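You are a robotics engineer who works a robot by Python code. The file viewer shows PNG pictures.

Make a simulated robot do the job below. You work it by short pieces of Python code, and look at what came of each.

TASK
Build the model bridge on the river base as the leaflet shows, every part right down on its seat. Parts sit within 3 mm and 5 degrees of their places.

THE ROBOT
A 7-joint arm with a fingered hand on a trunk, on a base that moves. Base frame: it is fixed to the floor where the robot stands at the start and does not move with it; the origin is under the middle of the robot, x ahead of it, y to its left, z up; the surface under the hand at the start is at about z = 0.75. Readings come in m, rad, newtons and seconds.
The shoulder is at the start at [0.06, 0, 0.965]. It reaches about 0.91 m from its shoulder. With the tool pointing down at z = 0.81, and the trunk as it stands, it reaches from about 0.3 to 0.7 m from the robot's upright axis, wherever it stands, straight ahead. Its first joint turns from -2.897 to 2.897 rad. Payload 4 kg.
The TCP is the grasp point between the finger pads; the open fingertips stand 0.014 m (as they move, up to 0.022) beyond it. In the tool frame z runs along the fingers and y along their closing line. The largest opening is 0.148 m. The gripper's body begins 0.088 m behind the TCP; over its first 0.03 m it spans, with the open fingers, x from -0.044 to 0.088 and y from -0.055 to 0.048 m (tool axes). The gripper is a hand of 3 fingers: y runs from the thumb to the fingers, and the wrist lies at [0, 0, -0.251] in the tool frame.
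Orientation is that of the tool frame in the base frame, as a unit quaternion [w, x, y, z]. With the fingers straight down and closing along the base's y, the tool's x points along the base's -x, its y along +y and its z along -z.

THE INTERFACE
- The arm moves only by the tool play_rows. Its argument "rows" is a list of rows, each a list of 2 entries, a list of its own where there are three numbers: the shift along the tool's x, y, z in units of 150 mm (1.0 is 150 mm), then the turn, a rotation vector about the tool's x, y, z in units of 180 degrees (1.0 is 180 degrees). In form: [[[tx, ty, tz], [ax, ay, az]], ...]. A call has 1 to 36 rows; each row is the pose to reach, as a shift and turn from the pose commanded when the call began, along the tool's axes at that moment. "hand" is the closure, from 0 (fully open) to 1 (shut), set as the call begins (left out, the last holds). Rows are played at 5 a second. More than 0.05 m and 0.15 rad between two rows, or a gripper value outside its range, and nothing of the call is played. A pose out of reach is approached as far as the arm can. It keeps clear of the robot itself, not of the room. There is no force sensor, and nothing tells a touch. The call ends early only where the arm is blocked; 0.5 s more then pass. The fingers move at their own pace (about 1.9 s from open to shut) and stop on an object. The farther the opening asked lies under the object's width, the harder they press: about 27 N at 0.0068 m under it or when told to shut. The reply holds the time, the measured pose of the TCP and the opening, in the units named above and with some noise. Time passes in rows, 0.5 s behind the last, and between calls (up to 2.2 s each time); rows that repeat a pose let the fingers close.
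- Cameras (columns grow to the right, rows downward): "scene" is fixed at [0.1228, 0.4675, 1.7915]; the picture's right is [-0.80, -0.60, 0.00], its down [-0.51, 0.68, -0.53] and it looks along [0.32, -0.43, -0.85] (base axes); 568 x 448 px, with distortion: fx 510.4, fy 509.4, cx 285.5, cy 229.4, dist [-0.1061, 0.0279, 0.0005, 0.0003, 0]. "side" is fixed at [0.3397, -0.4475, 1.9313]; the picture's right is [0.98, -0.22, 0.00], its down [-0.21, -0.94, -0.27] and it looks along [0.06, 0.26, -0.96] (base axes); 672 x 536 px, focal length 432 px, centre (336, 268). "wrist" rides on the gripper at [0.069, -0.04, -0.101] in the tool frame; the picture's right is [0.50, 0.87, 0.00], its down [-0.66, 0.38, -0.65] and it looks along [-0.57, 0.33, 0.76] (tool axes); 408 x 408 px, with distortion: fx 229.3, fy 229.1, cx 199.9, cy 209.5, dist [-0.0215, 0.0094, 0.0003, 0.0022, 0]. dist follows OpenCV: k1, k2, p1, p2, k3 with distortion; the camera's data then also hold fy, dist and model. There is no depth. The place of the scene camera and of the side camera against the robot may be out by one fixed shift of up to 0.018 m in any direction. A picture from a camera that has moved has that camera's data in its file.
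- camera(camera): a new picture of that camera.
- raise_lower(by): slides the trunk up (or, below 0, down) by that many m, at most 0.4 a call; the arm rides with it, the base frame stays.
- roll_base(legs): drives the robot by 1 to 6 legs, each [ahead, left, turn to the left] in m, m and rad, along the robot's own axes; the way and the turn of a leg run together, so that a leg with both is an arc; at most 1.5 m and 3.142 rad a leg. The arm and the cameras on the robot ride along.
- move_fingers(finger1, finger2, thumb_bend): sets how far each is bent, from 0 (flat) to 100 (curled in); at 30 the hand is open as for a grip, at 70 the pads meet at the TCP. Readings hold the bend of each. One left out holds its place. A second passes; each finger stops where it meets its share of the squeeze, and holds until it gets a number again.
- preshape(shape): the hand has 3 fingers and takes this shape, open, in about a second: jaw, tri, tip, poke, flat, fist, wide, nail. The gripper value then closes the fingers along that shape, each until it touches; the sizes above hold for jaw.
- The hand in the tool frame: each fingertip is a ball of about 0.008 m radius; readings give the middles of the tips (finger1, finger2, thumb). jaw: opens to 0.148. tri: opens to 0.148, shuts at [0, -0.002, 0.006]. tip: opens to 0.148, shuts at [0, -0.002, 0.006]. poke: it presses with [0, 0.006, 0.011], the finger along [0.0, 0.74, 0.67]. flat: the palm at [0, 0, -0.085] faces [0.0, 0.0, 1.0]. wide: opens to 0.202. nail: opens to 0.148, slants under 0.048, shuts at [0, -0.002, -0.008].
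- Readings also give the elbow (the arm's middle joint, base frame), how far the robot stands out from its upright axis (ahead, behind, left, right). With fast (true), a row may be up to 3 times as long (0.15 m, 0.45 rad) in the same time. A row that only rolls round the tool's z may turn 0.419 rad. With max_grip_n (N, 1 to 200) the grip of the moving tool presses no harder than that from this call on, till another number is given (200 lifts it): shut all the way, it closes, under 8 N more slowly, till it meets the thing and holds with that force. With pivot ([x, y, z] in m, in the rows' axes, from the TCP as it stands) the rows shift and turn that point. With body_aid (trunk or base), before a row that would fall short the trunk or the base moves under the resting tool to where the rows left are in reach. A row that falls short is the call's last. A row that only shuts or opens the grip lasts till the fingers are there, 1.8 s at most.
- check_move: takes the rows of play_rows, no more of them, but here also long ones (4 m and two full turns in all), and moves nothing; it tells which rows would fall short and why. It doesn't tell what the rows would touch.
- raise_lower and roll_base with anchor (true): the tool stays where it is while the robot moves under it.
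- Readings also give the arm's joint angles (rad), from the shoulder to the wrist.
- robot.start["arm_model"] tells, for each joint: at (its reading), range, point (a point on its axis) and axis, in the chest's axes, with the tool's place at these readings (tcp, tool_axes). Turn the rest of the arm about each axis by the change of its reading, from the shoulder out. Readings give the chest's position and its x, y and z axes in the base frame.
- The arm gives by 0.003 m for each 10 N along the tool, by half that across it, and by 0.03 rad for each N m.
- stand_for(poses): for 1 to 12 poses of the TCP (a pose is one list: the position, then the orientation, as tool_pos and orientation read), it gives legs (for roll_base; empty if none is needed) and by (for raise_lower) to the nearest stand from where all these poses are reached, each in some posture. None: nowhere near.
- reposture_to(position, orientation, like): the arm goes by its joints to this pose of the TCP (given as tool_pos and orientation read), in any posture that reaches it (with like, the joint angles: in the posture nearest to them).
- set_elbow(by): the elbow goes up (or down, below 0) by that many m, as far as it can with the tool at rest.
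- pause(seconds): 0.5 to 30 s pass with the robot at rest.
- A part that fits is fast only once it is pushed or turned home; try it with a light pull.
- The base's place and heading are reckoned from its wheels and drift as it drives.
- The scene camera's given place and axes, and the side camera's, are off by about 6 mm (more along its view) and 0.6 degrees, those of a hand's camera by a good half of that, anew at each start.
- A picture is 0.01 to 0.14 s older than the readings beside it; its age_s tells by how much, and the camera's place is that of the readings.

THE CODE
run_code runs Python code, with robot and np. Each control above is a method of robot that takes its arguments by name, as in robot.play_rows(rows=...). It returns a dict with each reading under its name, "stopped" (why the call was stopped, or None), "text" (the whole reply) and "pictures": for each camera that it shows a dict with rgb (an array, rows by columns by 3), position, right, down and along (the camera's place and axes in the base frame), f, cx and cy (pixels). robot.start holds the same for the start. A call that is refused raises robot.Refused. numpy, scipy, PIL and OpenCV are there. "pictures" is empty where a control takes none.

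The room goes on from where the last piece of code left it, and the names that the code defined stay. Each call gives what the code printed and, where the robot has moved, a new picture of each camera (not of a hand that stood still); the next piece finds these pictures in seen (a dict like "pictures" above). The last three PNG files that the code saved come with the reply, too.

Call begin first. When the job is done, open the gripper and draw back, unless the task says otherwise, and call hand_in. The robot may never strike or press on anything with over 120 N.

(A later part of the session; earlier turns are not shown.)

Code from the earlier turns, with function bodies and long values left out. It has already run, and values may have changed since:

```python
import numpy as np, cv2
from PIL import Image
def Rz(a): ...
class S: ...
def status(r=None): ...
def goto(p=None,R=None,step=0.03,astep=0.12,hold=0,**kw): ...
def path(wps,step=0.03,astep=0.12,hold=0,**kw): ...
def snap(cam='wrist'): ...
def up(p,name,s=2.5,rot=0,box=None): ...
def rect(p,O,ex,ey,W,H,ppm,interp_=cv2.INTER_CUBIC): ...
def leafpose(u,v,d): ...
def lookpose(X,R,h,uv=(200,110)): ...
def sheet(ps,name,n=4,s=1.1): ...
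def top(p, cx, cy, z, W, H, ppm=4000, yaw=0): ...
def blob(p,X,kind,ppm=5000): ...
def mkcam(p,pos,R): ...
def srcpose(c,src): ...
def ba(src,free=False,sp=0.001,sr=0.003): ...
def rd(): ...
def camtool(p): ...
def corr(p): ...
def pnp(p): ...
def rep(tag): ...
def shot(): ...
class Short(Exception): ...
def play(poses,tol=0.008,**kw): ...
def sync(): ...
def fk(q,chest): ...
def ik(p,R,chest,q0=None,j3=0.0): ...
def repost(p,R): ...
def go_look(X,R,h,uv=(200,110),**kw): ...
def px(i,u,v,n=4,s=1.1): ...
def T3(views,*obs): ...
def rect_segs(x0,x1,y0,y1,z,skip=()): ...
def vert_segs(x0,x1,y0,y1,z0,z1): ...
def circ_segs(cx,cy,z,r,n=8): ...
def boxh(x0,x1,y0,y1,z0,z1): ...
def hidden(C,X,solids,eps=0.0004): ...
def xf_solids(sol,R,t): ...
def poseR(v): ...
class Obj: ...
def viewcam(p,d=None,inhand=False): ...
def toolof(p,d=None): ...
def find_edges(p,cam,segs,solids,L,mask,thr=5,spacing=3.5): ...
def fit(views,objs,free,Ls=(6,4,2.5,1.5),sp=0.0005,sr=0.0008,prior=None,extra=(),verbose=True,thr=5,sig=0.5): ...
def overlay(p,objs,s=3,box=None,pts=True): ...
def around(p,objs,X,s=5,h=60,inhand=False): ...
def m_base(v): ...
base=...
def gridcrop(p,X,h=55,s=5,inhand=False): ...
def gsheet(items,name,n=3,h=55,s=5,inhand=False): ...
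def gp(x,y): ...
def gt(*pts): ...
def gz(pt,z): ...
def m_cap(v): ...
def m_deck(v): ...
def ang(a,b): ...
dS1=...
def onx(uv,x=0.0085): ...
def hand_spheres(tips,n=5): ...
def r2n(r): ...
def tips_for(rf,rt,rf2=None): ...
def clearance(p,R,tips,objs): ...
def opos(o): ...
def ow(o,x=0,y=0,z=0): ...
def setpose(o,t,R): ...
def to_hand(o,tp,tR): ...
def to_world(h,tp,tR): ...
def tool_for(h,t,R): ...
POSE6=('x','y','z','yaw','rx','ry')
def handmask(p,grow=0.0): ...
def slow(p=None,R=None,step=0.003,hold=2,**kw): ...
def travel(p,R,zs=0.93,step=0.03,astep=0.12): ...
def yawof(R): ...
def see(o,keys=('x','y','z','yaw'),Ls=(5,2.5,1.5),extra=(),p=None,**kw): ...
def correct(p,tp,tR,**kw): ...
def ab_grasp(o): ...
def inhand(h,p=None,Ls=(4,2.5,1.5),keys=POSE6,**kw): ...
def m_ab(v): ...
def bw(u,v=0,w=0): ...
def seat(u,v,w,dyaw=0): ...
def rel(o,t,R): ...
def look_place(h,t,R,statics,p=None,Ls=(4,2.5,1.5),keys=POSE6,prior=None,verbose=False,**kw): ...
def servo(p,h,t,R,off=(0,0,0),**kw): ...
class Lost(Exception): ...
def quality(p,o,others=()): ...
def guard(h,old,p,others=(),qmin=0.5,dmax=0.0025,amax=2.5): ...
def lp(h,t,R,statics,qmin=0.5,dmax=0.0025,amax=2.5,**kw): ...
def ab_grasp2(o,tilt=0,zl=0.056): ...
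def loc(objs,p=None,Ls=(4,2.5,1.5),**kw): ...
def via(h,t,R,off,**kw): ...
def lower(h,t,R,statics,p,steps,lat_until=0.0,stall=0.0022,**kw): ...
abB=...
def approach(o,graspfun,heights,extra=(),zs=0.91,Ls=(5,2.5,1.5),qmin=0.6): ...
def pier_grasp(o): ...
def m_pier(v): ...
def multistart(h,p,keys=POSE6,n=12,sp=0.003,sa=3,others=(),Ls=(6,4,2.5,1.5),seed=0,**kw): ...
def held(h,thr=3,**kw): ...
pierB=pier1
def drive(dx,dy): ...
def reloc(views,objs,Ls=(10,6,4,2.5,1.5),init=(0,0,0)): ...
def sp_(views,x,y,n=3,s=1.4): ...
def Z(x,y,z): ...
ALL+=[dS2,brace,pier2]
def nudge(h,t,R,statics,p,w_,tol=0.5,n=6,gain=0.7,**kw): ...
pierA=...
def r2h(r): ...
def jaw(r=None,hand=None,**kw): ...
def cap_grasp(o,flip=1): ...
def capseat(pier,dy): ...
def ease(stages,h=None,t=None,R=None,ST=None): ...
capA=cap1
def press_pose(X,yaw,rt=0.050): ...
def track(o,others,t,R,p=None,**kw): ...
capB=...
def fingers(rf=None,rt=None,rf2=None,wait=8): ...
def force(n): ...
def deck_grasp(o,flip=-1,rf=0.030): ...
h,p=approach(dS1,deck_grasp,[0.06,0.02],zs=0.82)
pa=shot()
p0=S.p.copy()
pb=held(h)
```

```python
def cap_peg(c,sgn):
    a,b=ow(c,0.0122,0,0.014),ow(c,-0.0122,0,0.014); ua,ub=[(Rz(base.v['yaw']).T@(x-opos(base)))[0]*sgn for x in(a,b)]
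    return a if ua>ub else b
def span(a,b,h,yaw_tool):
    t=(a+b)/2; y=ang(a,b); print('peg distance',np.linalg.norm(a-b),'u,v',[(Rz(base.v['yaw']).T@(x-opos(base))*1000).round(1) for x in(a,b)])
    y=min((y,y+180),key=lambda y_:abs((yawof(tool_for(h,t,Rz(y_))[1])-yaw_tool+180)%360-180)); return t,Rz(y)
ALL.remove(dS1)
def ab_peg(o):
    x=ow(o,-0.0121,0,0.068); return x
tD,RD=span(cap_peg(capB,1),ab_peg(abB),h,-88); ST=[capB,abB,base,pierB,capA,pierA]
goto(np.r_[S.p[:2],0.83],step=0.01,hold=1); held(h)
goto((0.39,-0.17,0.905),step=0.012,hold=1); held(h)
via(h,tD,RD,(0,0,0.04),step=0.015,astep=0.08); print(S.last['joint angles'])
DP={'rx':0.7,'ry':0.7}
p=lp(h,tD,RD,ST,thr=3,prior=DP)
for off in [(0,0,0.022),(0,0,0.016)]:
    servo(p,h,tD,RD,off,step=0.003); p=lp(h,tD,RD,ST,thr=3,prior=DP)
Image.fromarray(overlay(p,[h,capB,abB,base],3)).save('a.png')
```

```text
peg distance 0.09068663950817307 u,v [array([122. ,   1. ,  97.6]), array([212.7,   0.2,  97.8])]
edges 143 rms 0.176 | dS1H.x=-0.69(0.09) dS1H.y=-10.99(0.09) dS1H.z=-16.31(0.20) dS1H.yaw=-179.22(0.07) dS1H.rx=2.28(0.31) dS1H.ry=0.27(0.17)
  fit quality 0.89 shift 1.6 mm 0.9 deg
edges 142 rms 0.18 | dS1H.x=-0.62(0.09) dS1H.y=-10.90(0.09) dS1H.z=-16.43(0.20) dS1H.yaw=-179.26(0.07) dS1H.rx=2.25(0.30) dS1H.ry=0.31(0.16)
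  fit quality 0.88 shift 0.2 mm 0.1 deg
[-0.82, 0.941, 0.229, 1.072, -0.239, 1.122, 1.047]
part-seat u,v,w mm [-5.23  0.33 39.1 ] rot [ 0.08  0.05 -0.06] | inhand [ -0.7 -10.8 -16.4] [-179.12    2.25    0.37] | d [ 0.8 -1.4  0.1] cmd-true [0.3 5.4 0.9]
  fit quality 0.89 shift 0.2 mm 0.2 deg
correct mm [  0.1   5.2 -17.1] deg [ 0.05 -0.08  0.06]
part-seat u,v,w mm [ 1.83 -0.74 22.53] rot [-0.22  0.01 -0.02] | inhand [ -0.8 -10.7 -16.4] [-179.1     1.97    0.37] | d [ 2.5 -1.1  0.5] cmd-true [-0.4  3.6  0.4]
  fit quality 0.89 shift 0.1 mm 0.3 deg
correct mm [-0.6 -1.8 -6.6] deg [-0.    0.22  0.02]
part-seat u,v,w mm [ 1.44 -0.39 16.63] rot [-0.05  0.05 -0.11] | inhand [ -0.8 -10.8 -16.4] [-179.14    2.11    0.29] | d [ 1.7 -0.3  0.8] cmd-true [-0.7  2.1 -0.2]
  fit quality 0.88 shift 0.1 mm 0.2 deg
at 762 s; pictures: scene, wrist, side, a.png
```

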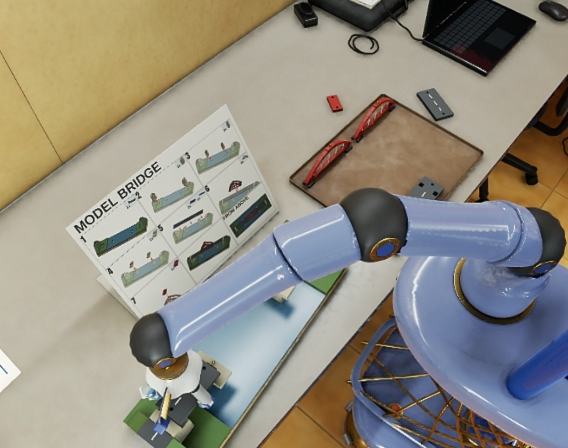

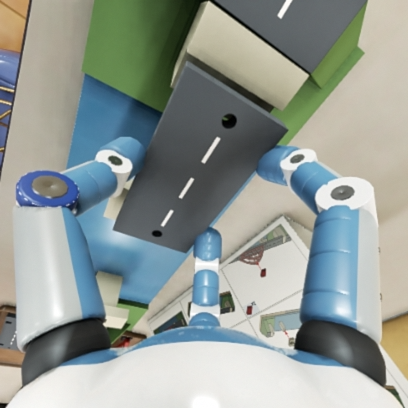

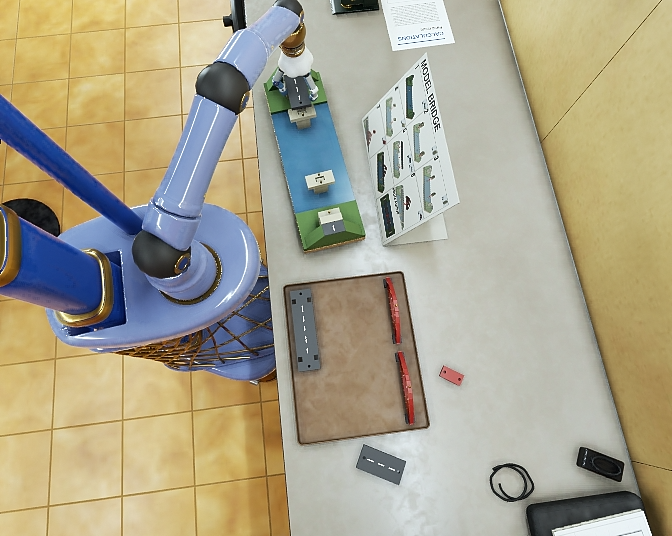

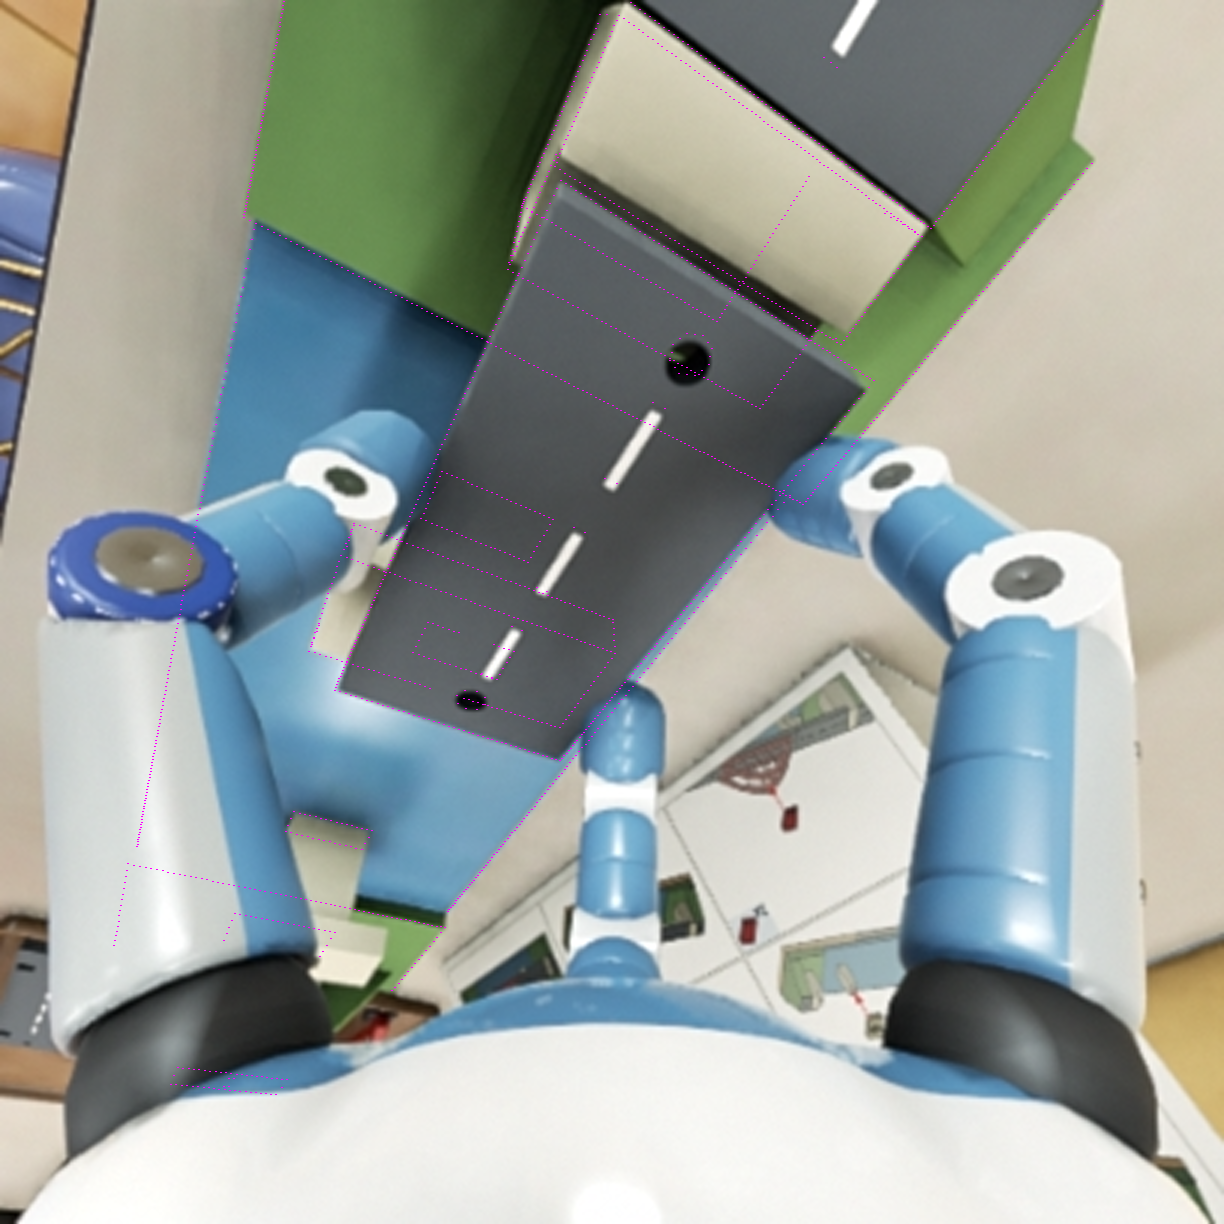

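```python
h.v.update(bottom=1,x=0.0007)
def look_place(h,t,R,statics,p=None,Ls=(4,2.5,1.5),keys=POSE6,prior=None,verbose=False,sp=0.002,sr=0.0012,**kw):
    p=p or shot()
    fit([p],[h]+list(statics),[(h,k) for k in keys],Ls=Ls,sp=sp,sr=sr,prior=prior,verbose=verbose,**kw)
    o=to_world(h,*toolof(p,p['d'])); d,a=rel(o,t,R); p['h']=dict(h.v); p['rel']=(d,a)
    print('part-seat u,v,w mm',d.round(2),'rot',a.round(2),'| inhand',(opos(h)*1000).round(1),np.round([h.v[k] for k in('yaw','rx','ry')],2),'| d',(p['d'][:3]*1000).round(1),np.degrees(p['d'][3:]).round(2),'cmd-true',((S.p-toolof(p,p['d'])[0])*1000).round(1),'q',[round(quality(p,s_,[h]+[x for x in statics if x is not s_]),2) for s_ in statics[:3]])
    return p
look_place(h,tD,RD,ST,p=p,thr=3,prior=DP,Ls=(2.5,1.5),verbose=True)
a=overlay(p,[h,capB,abB,base],4,(130,0,380,180))
look_place(h,tD,RD,[abB,capB],p=p,thr=3,prior=DP,Ls=(6,4,2.5,1.5),verbose=True,sr=0.0005,extra=[base])
b=overlay(p,[h,capB,abB,base],4,(130,0,380,180))
Image.fromarray(np.hstack([a,b])).save('a.png'); print(rel(abB,*seat(0.2255,0,0.0294,0)))
```

```text
edges 516 rms 0.222 | dS1H.x=0.90(0.06) dS1H.y=-10.35(0.07) dS1H.z=-17.36(0.15) dS1H.yaw=-178.95(0.06) dS1H.rx=1.11(0.26) dS1H.ry=-0.30(0.14)
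part-seat u,v,w mm [-0.24 -0.79 15.63] rot [-1.08 -0.55  0.08] | inhand [  0.9 -10.4 -17.4] [-178.95    1.11   -0.3 ] | d [ 1.6 -0.3  0.7] [-0.03  0.11 -0.06] cmd-true [-0.7  2.1 -0.2] q [0.82, 0.34, 0.9]
edges 299 rms 0.253 | dS1H.x=0.92(0.06) dS1H.y=-10.31(0.07) dS1H.z=-17.44(0.15) dS1H.yaw=-178.95(0.06) dS1H.rx=0.89(0.27) dS1H.ry=-0.27(0.14)
part-seat u,v,w mm [ 1.35 -0.83 15.87] rot [-1.4  -0.54  0.15] | inhand [  0.9 -10.3 -17.4] [-178.95    0.89   -0.27] | d [1.2 1.2 1. ] [-0.  0.  0.] cmd-true [-0.6  0.5 -0.5] q [0.43, 0.67]
(array([-0.3026,  0.4591,  0.4713]), array([ 0.1329, -0.3217,  0.3076]))
at 762 s; pictures: a.png
```

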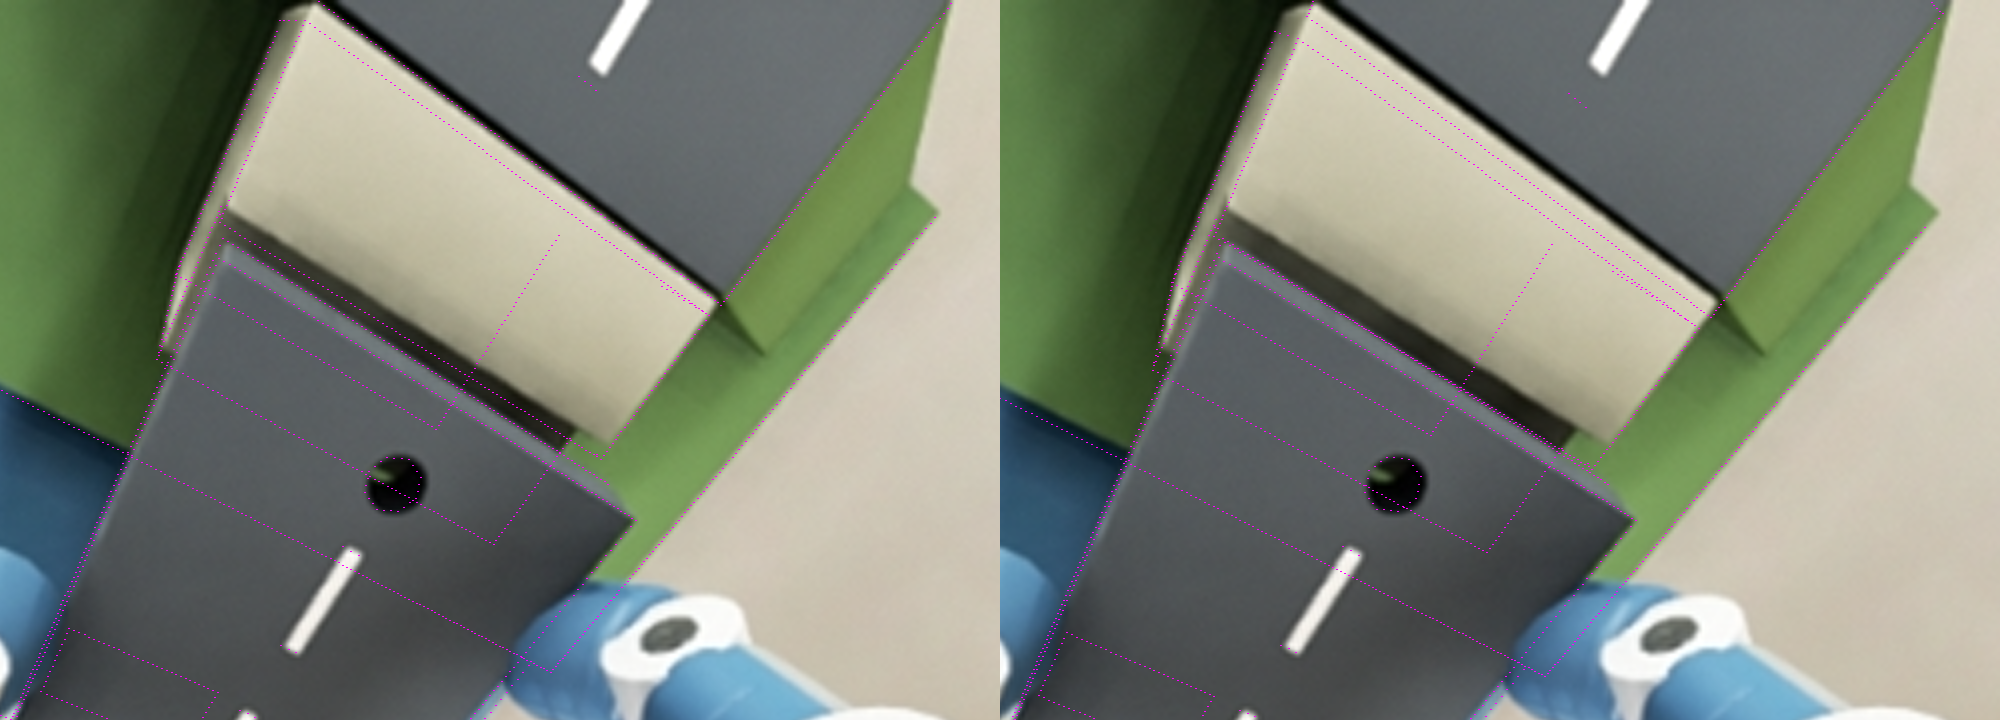

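```python
abB0=dict(abB.v)
setpose(abB,bw(0.2262,0.0003,0.0298),Rz(base.v['yaw']+0.2))
def refit_static(p,o,others,keys=('x','y','yaw'),Ls=(4,2.5,1.5)):
    fit([p],[o]+others,[(o,k) for k in keys],Ls=Ls,sp=0.002,sr=0.0012,thr=3,extra=[h]); print('d',(p['d'][:3]*1000).round(1),np.degrees(p['d'][3:]).round(2),'q',round(quality(p,o,[h]+others),2))
refit_static(p,abB,[base,capB,pierB,capA,pierA]); print(rel(abB,*seat(0.2255,0,0.0294,0)))
a=overlay(p,[h,capB,abB,base],4,(130,0,380,180))
p=shot(); look_place(h,tD,RD,ST,p=p,thr=3,prior=DP,Ls=(3,1.5))
b=overlay(p,[h,capB,abB,base],4,(130,0,380,180))
Image.fromarray(np.hstack([a,b])).save('a.png')
Image.fromarray(overlay(p,[h,capB,pierB,base,capA,pierA],5,(60,130,260,350))).save('b.png')
```

```text
edges 370 rms 0.204 | abB.x=414.24(0.08) abB.y=449.68(0.05) abB.yaw=92.17(0.09)
d [ 1.6 -0.3  0.8] [-0.03  0.11 -0.06] q 0.93
(array([0.9809, 0.2659, 0.4   ]), array([0.    , 0.    , 0.3933]))
part-seat u,v,w mm [-0.28 -0.85 15.55] rot [-1.37 -0.49  0.09] | inhand [  0.9 -10.3 -17.5] [-178.95    0.82   -0.24] | d [ 1.6 -0.3  0.8] [-0.03  0.11 -0.06] cmd-true [-0.7  2.1 -0.2] q [0.82, 0.94, 0.9]
at 762 s; pictures: a.png, b.png
```

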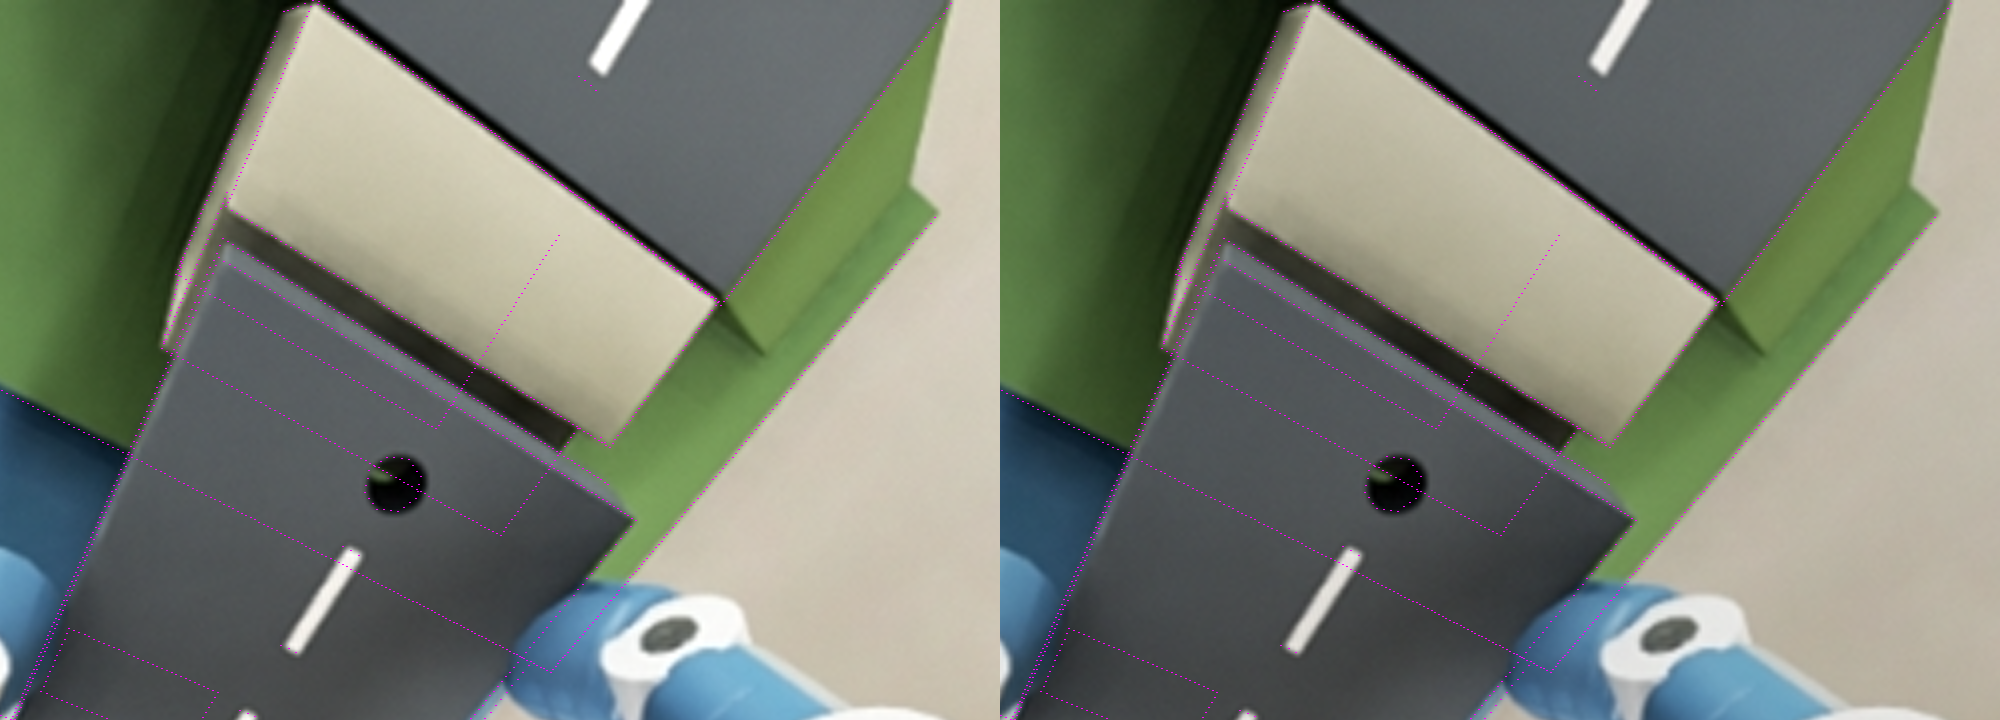

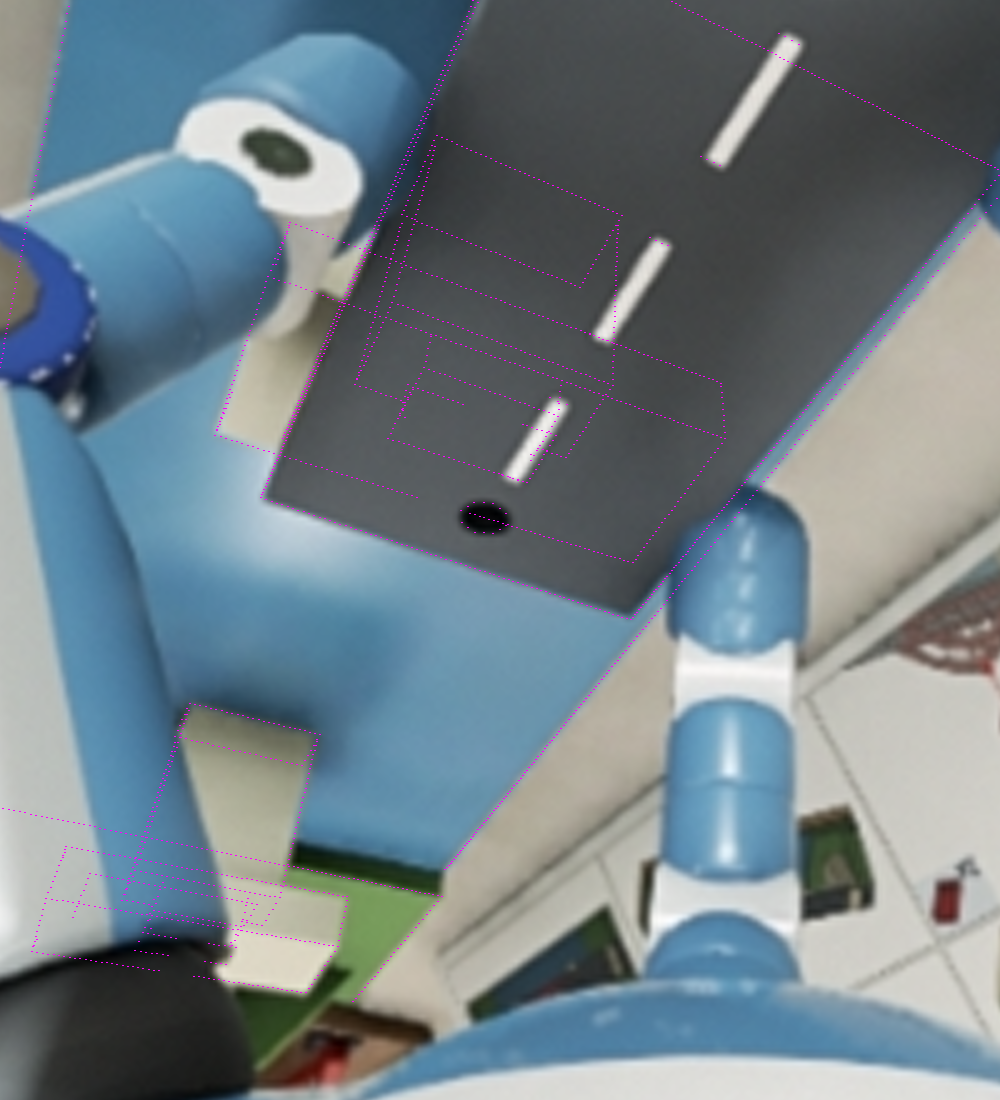

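```python
import inspect
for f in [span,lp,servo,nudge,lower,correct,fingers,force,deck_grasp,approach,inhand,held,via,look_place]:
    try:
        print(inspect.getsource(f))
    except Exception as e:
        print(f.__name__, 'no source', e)
tD,RD=span(cap_peg(capB,1),ab_peg(abB),h,-88)
print(tD, yawof(RD) if 0 else RD)
print(cap_peg(capB,1),ab_peg(abB), np.linalg.norm(cap_peg(capB,1)[:2]-ab_peg(abB)[:2]))
print(h.v if hasattr(h,'v') else h.__dict__)
status()
```

```text
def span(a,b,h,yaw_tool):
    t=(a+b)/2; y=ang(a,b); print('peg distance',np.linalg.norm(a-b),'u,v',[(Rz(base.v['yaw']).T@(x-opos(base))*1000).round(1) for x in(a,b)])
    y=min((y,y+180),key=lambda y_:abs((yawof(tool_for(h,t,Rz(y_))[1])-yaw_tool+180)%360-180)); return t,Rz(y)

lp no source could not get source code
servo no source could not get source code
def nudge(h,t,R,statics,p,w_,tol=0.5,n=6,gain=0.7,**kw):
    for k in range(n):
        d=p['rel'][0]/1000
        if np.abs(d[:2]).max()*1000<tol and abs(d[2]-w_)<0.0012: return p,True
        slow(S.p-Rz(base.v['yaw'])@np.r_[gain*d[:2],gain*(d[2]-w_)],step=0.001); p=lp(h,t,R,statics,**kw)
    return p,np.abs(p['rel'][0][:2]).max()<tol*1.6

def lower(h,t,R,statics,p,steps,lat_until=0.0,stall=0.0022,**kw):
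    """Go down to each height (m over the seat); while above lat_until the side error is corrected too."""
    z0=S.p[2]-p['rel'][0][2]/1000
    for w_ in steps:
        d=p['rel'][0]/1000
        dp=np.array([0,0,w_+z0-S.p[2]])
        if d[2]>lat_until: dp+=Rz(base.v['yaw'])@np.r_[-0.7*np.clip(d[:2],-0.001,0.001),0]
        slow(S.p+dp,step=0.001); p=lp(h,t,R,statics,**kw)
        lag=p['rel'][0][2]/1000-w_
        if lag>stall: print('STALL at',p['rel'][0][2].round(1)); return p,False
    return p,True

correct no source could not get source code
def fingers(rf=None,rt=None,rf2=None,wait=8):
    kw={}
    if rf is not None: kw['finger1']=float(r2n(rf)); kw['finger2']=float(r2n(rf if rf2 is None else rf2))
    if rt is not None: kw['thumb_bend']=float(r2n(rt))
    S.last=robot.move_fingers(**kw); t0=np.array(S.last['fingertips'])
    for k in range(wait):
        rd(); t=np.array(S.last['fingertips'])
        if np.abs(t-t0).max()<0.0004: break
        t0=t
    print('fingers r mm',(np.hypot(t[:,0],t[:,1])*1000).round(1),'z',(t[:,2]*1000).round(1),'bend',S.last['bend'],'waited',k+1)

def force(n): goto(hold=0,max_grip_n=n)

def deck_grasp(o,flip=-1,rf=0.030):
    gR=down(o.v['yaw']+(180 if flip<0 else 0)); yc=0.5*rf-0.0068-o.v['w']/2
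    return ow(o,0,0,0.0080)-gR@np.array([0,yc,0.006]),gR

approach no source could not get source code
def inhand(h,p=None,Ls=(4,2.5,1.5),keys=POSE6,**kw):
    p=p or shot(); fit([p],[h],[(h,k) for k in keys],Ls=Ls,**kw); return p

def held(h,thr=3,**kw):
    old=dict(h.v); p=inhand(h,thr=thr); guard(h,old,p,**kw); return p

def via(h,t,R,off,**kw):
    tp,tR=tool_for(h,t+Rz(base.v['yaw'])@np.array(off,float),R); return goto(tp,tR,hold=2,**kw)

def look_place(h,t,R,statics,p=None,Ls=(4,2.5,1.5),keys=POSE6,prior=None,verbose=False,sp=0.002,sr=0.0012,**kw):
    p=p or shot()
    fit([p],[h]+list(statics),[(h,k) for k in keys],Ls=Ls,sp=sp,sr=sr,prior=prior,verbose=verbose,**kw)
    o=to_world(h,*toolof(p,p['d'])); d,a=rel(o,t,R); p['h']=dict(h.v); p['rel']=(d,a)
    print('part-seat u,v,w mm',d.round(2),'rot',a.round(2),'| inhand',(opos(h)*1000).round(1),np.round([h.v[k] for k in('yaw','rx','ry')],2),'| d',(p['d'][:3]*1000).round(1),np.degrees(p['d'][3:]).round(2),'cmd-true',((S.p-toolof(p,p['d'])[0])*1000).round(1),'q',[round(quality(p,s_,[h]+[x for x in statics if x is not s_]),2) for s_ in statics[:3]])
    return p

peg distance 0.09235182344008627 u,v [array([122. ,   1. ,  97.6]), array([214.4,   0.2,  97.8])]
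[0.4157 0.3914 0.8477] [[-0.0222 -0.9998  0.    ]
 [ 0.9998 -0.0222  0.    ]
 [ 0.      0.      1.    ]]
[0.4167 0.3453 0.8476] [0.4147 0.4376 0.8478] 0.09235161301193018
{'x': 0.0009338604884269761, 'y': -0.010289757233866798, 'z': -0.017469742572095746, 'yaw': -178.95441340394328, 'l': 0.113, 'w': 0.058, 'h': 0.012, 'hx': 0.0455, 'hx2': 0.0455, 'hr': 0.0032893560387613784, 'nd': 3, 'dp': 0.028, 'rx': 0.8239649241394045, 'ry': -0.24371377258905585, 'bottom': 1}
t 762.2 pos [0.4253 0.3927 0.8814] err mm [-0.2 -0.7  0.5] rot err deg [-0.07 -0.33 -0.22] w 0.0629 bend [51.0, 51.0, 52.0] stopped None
at 762 s; pictures: none, as the robot has not moved
```

```python
ST=[capB,abB,base,pierB,capA,pierA]; DP={'rx':0.7,'ry':0.7}
p=lp(h,tD,RD,ST,thr=3,prior=DP)
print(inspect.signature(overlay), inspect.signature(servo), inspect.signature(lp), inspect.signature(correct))
im=overlay(p,[h]+ST,3)
print(type(im))
```

```text
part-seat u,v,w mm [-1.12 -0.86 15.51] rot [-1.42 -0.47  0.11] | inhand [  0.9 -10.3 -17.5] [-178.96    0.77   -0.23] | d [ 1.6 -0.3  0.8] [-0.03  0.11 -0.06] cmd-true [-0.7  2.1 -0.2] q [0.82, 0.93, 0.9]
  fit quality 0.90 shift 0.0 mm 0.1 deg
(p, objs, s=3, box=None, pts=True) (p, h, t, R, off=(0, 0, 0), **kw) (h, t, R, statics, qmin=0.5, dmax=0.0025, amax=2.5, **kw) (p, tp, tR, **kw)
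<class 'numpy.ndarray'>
at 762 s; pictures: none, as the robot has not moved
```

```python
from PIL import Image
Image.fromarray(im).save('o1.png')
Image.fromarray(p['rgb']).resize((1224,1224),Image.BICUBIC).save('o2.png')
```

```text
at 762 s; pictures: o1.png, o2.png
```

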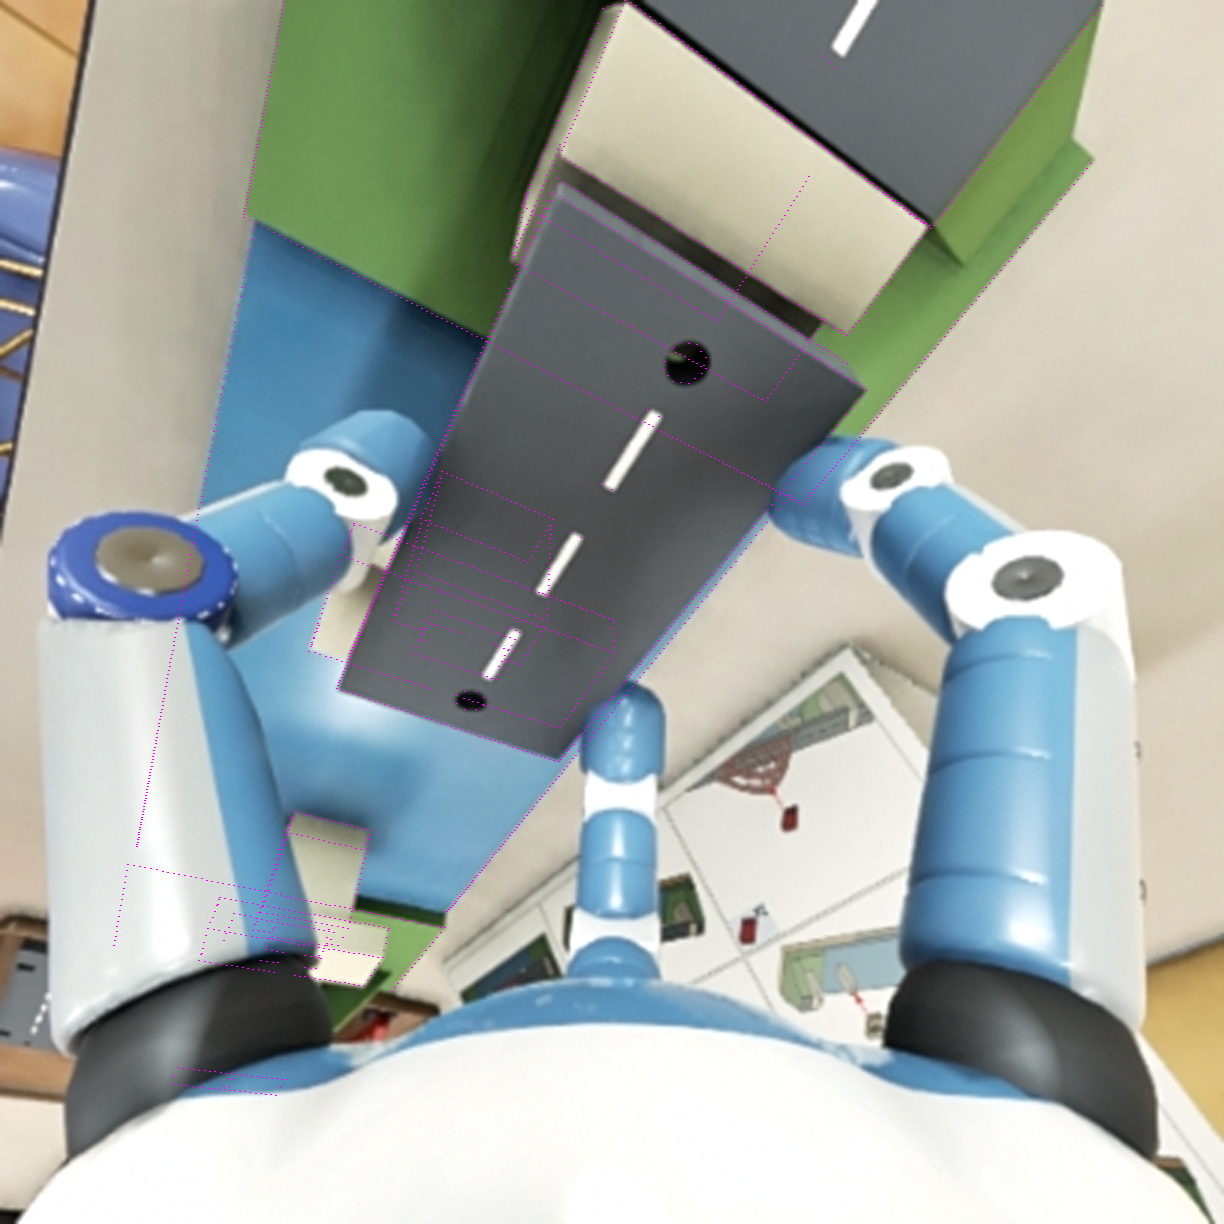

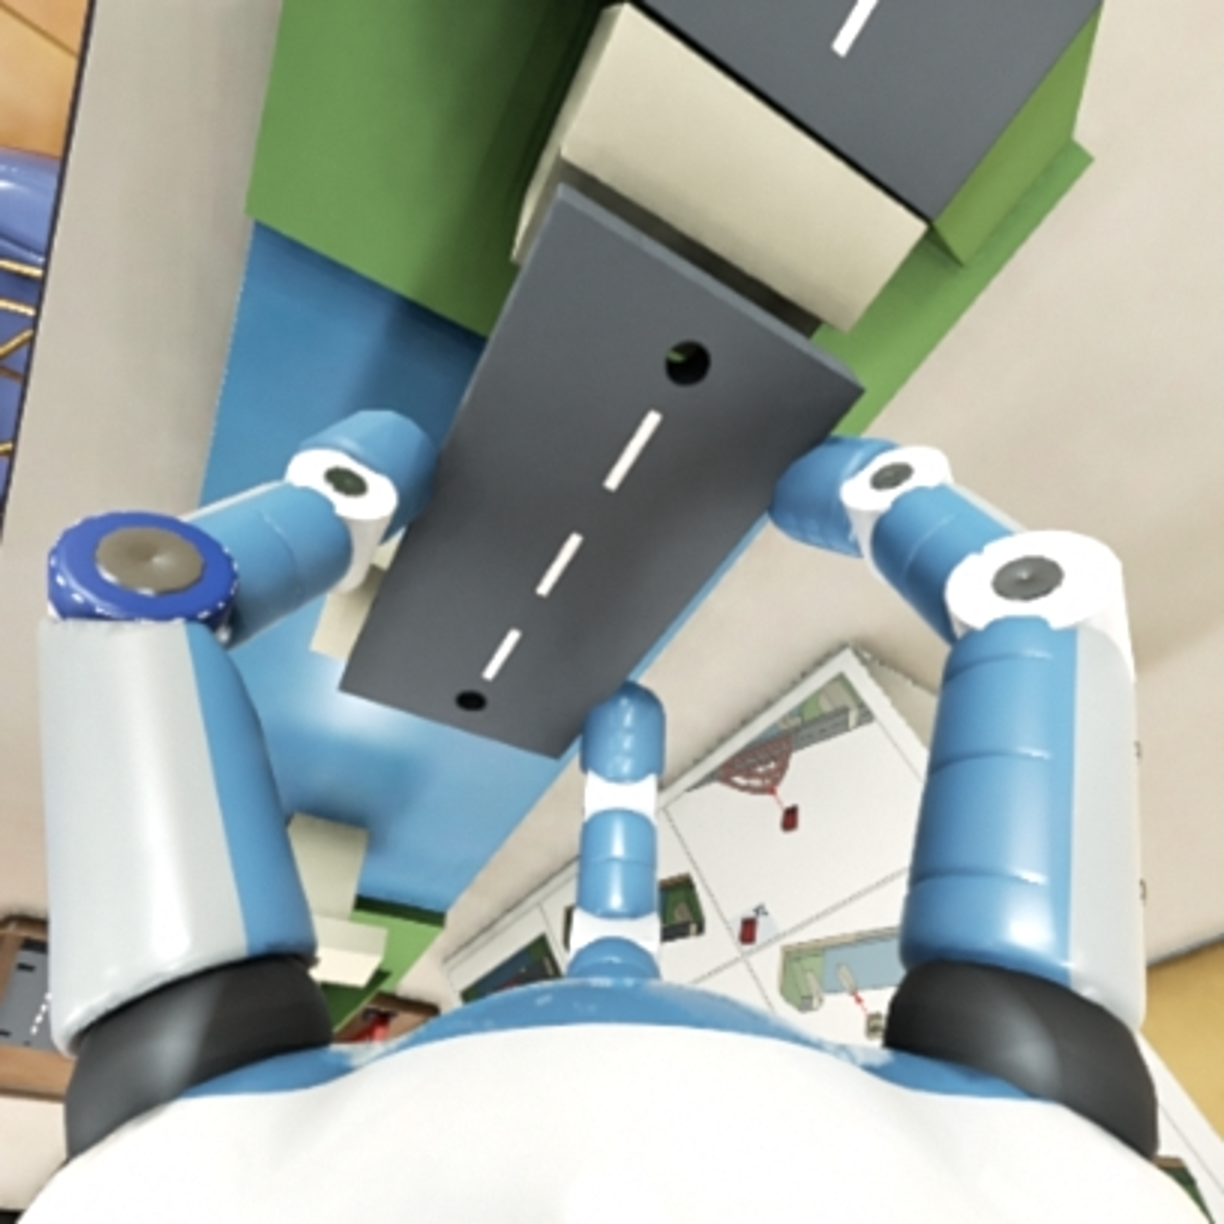

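```python
servo(p,h,tD,RD,off=(0,0,0.0145))
p=lp(h,tD,RD,ST,thr=3,prior=DP)
p,ok=nudge(h,tD,RD,ST,p,0.013,tol=0.4,thr=3,prior=DP); print(ok)
```

```text
correct mm [-0.5  1.2 -1.3] deg [-0.52  1.41 -0.11]
part-seat u,v,w mm [ 0.16  0.01 14.74] rot [ 0.29 -0.15  0.13] | inhand [  0.9 -10.4 -17.3] [-178.92    1.     -0.35] | d [ 0.3  0.9 -0.2] [-0.07  0.16  0.08] cmd-true [-0.8  2.  -0.3] q [0.91, 0.93, 0.9]
  fit quality 0.85 shift 0.2 mm 0.3 deg
part-seat u,v,w mm [ 0.57 -0.26 13.84] rot [ 0.4  -0.19  0.13] | inhand [  0.8 -10.4 -17.3] [-178.92    1.11   -0.39] | d [1.7 1.  0.4] [-0.07  0.1   0.05] cmd-true [-1.1  1.5 -0.5] q [0.91, 0.95, 0.89]
  fit quality 0.83 shift 0.1 mm 0.1 deg
part-seat u,v,w mm [ 0.21  0.32 13.17] rot [ 0.19 -0.11  0.12] | inhand [  0.9 -10.3 -17.4] [-178.94    0.88   -0.3 ] | d [1.4 0.5 1.6] [-0.07  0.05  0.  ] cmd-true [-0.6  1.5 -0.6] q [1.0, 0.93, 0.89]
  fit quality 0.86 shift 0.2 mm 0.3 deg
True
at 765 s; pictures: scene, wrist, side
```

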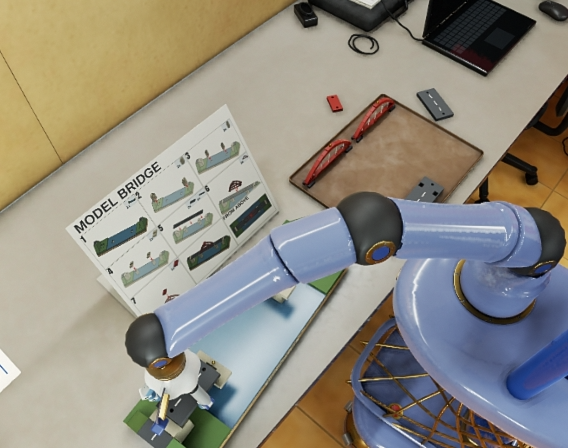

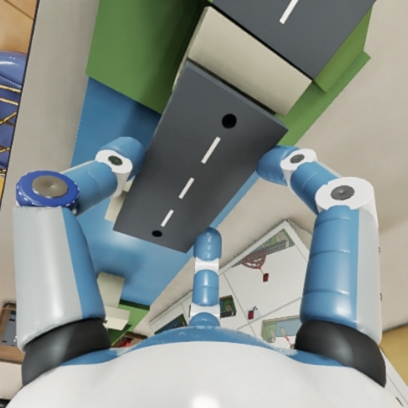

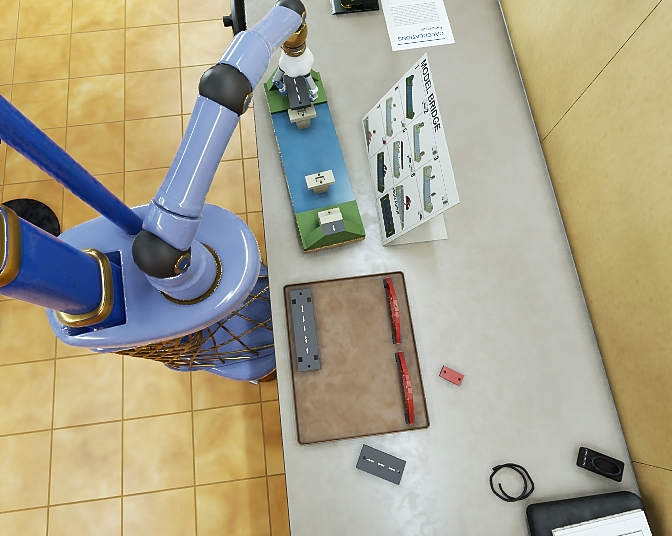

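```python
p,ok=lower(h,tD,RD,ST,p,[0.0112,0.0095,0.008,0.0065,0.005],lat_until=0.0085,stall=0.0018,thr=3,prior=DP); print(ok)
Image.fromarray(overlay(p,[h]+ST,3)).save('o1.png')
```

```text
part-seat u,v,w mm [-0.75  0.32 11.03] rot [ 0.06 -0.05  0.11] | inhand [  0.9 -10.3 -17.5] [-178.95    0.76   -0.24] | d [ 2.3 -0.   1.1] [-0.09  0.1   0.01] cmd-true [-0.4  2.2 -0.5] q [0.92, 0.93, 0.89]
  fit quality 0.87 shift 0.1 mm 0.1 deg
part-seat u,v,w mm [-1.21  0.11  8.53] rot [ 0.09 -0.08  0.16] | inhand [  0.9 -10.3 -17.4] [-178.93    0.8    -0.23] | d [1.1 0.8 0.7] [ 0.05  0.13 -0.02] cmd-true [-0.4  3.2  0.4] q [1.0, 0.68, 0.99]
  fit quality 0.75 shift 0.1 mm 0.0 deg
part-seat u,v,w mm [1.12 0.65 7.2 ] rot [0.4  0.11 0.12] | inhand [  0.6 -10.3 -17.3] [-178.94    1.1    -0.05] | d [1.4 0.8 1.1] [-0.15  0.08  0.06] cmd-true [0.2 2.  0.3] q [0.79, 0.94, 0.88]
  fit quality 0.70 shift 0.4 mm 0.3 deg
part-seat u,v,w mm [0.95 0.47 5.34] rot [0.08 0.29 0.1 ] | inhand [  0.9 -10.2 -17.6] [-178.97    0.77    0.11] | d [ 1.6  0.6 -0.1] [-0.02  0.14 -0.04] cmd-true [0.1 1.8 0.4] q [0.9, 0.95, 0.87]
  fit quality 0.77 shift 0.5 mm 0.4 deg
part-seat u,v,w mm [-0.24 -0.07  3.24] rot [-0.71  0.6   0.11] | inhand [  1.2 -10.1 -18. ] [-178.97   -0.03    0.45] | d [ 1.   0.3 -0.9] [-0.06  0.09 -0.02] cmd-true [-0.3  2.7  0.6] q [0.46, 0.64, 0.99]
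  fit quality 0.75 shift 0.5 mm 0.9 deg
True
at 769 s; pictures: scene, wrist, side, o1.png
```

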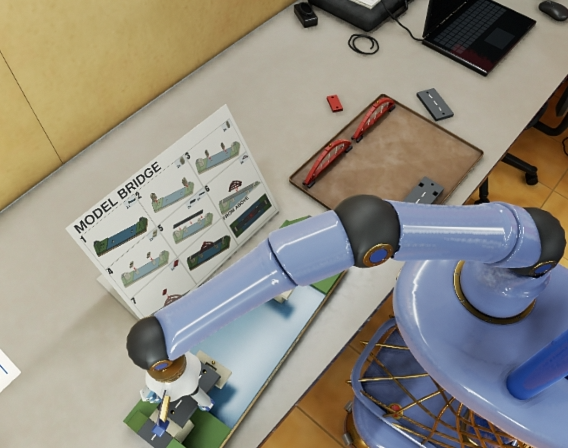

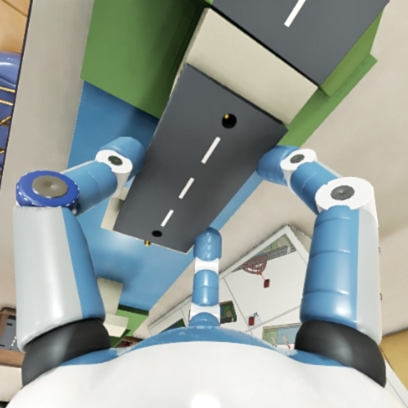

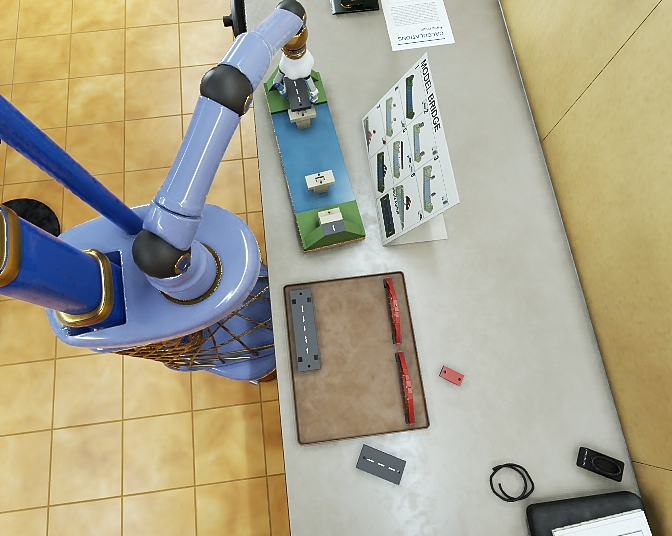

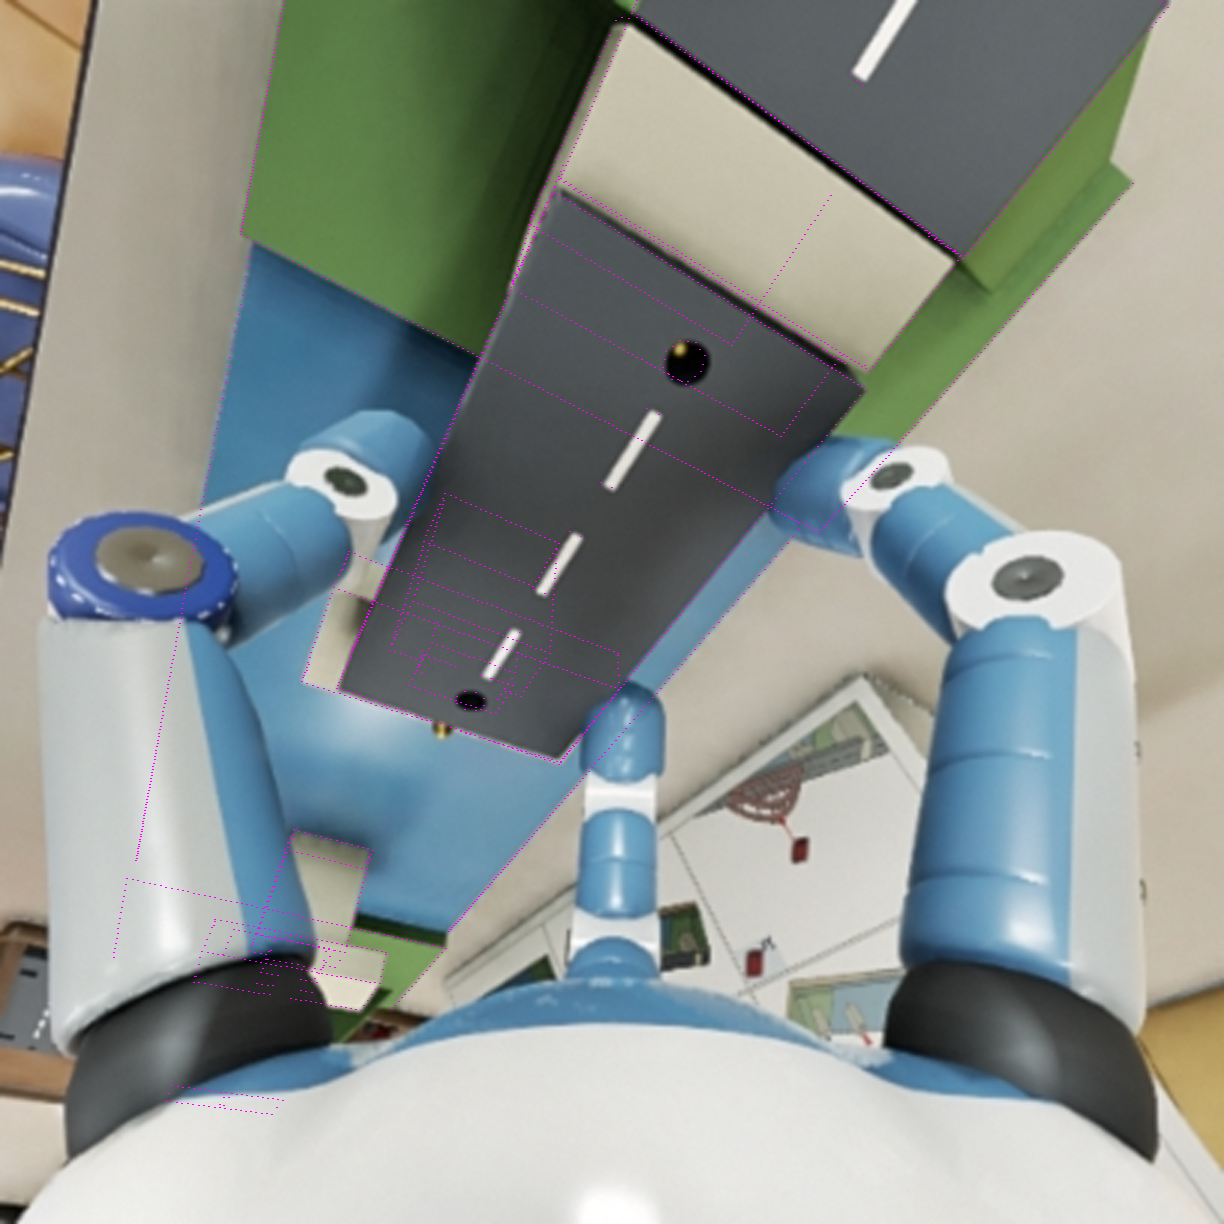

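```python
hv0=dict(x=0.0009,y=-0.0103,z=-0.0174,yaw=-178.94,rx=0.85,ry=-0.28)
h.v.update(hv0); h.v['bottom']=0
p=lp(h,tD,RD,ST,thr=3,prior=DP)
slow(S.p+[0,0,-0.002],step=0.001); p=lp(h,tD,RD,ST,thr=3,prior=DP)
status()
Image.fromarray(overlay(p,[h]+ST,3)).save('o1.png')
```

```text
part-seat u,v,w mm [0.37 0.45 4.3 ] rot [ 0.98 -0.47  0.12] | inhand [  0.6 -10.6 -16.9] [-178.95    1.67   -0.61] | d [ 1.   0.3 -0.9] [-0.06  0.09 -0.02] cmd-true [-0.3  2.7  0.6] q [0.4, 0.67, 0.99]
  fit quality 0.88 shift 0.7 mm 0.9 deg
part-seat u,v,w mm [0.77 0.03 2.93] rot [ 1.01 -0.45  0.2 ] | inhand [  0.5 -10.7 -16.8] [-178.88    1.68   -0.63] | d [ 0.6 -0.2  0.7] [-0.1   0.02  0.02] cmd-true [-0.8  2.3  0. ] q [0.77, 0.94, 0.89]
  fit quality 0.85 shift 0.1 mm 0.1 deg
t 769.9 pos [0.425  0.3937 0.8681] err mm [-0.4 -1.5  0.5] rot err deg [ 0.11 -0.28 -0.03] w 0.0629 bend [51.0, 51.0, 52.0] stopped None
at 770 s; pictures: scene, wrist, side, o1.png
```

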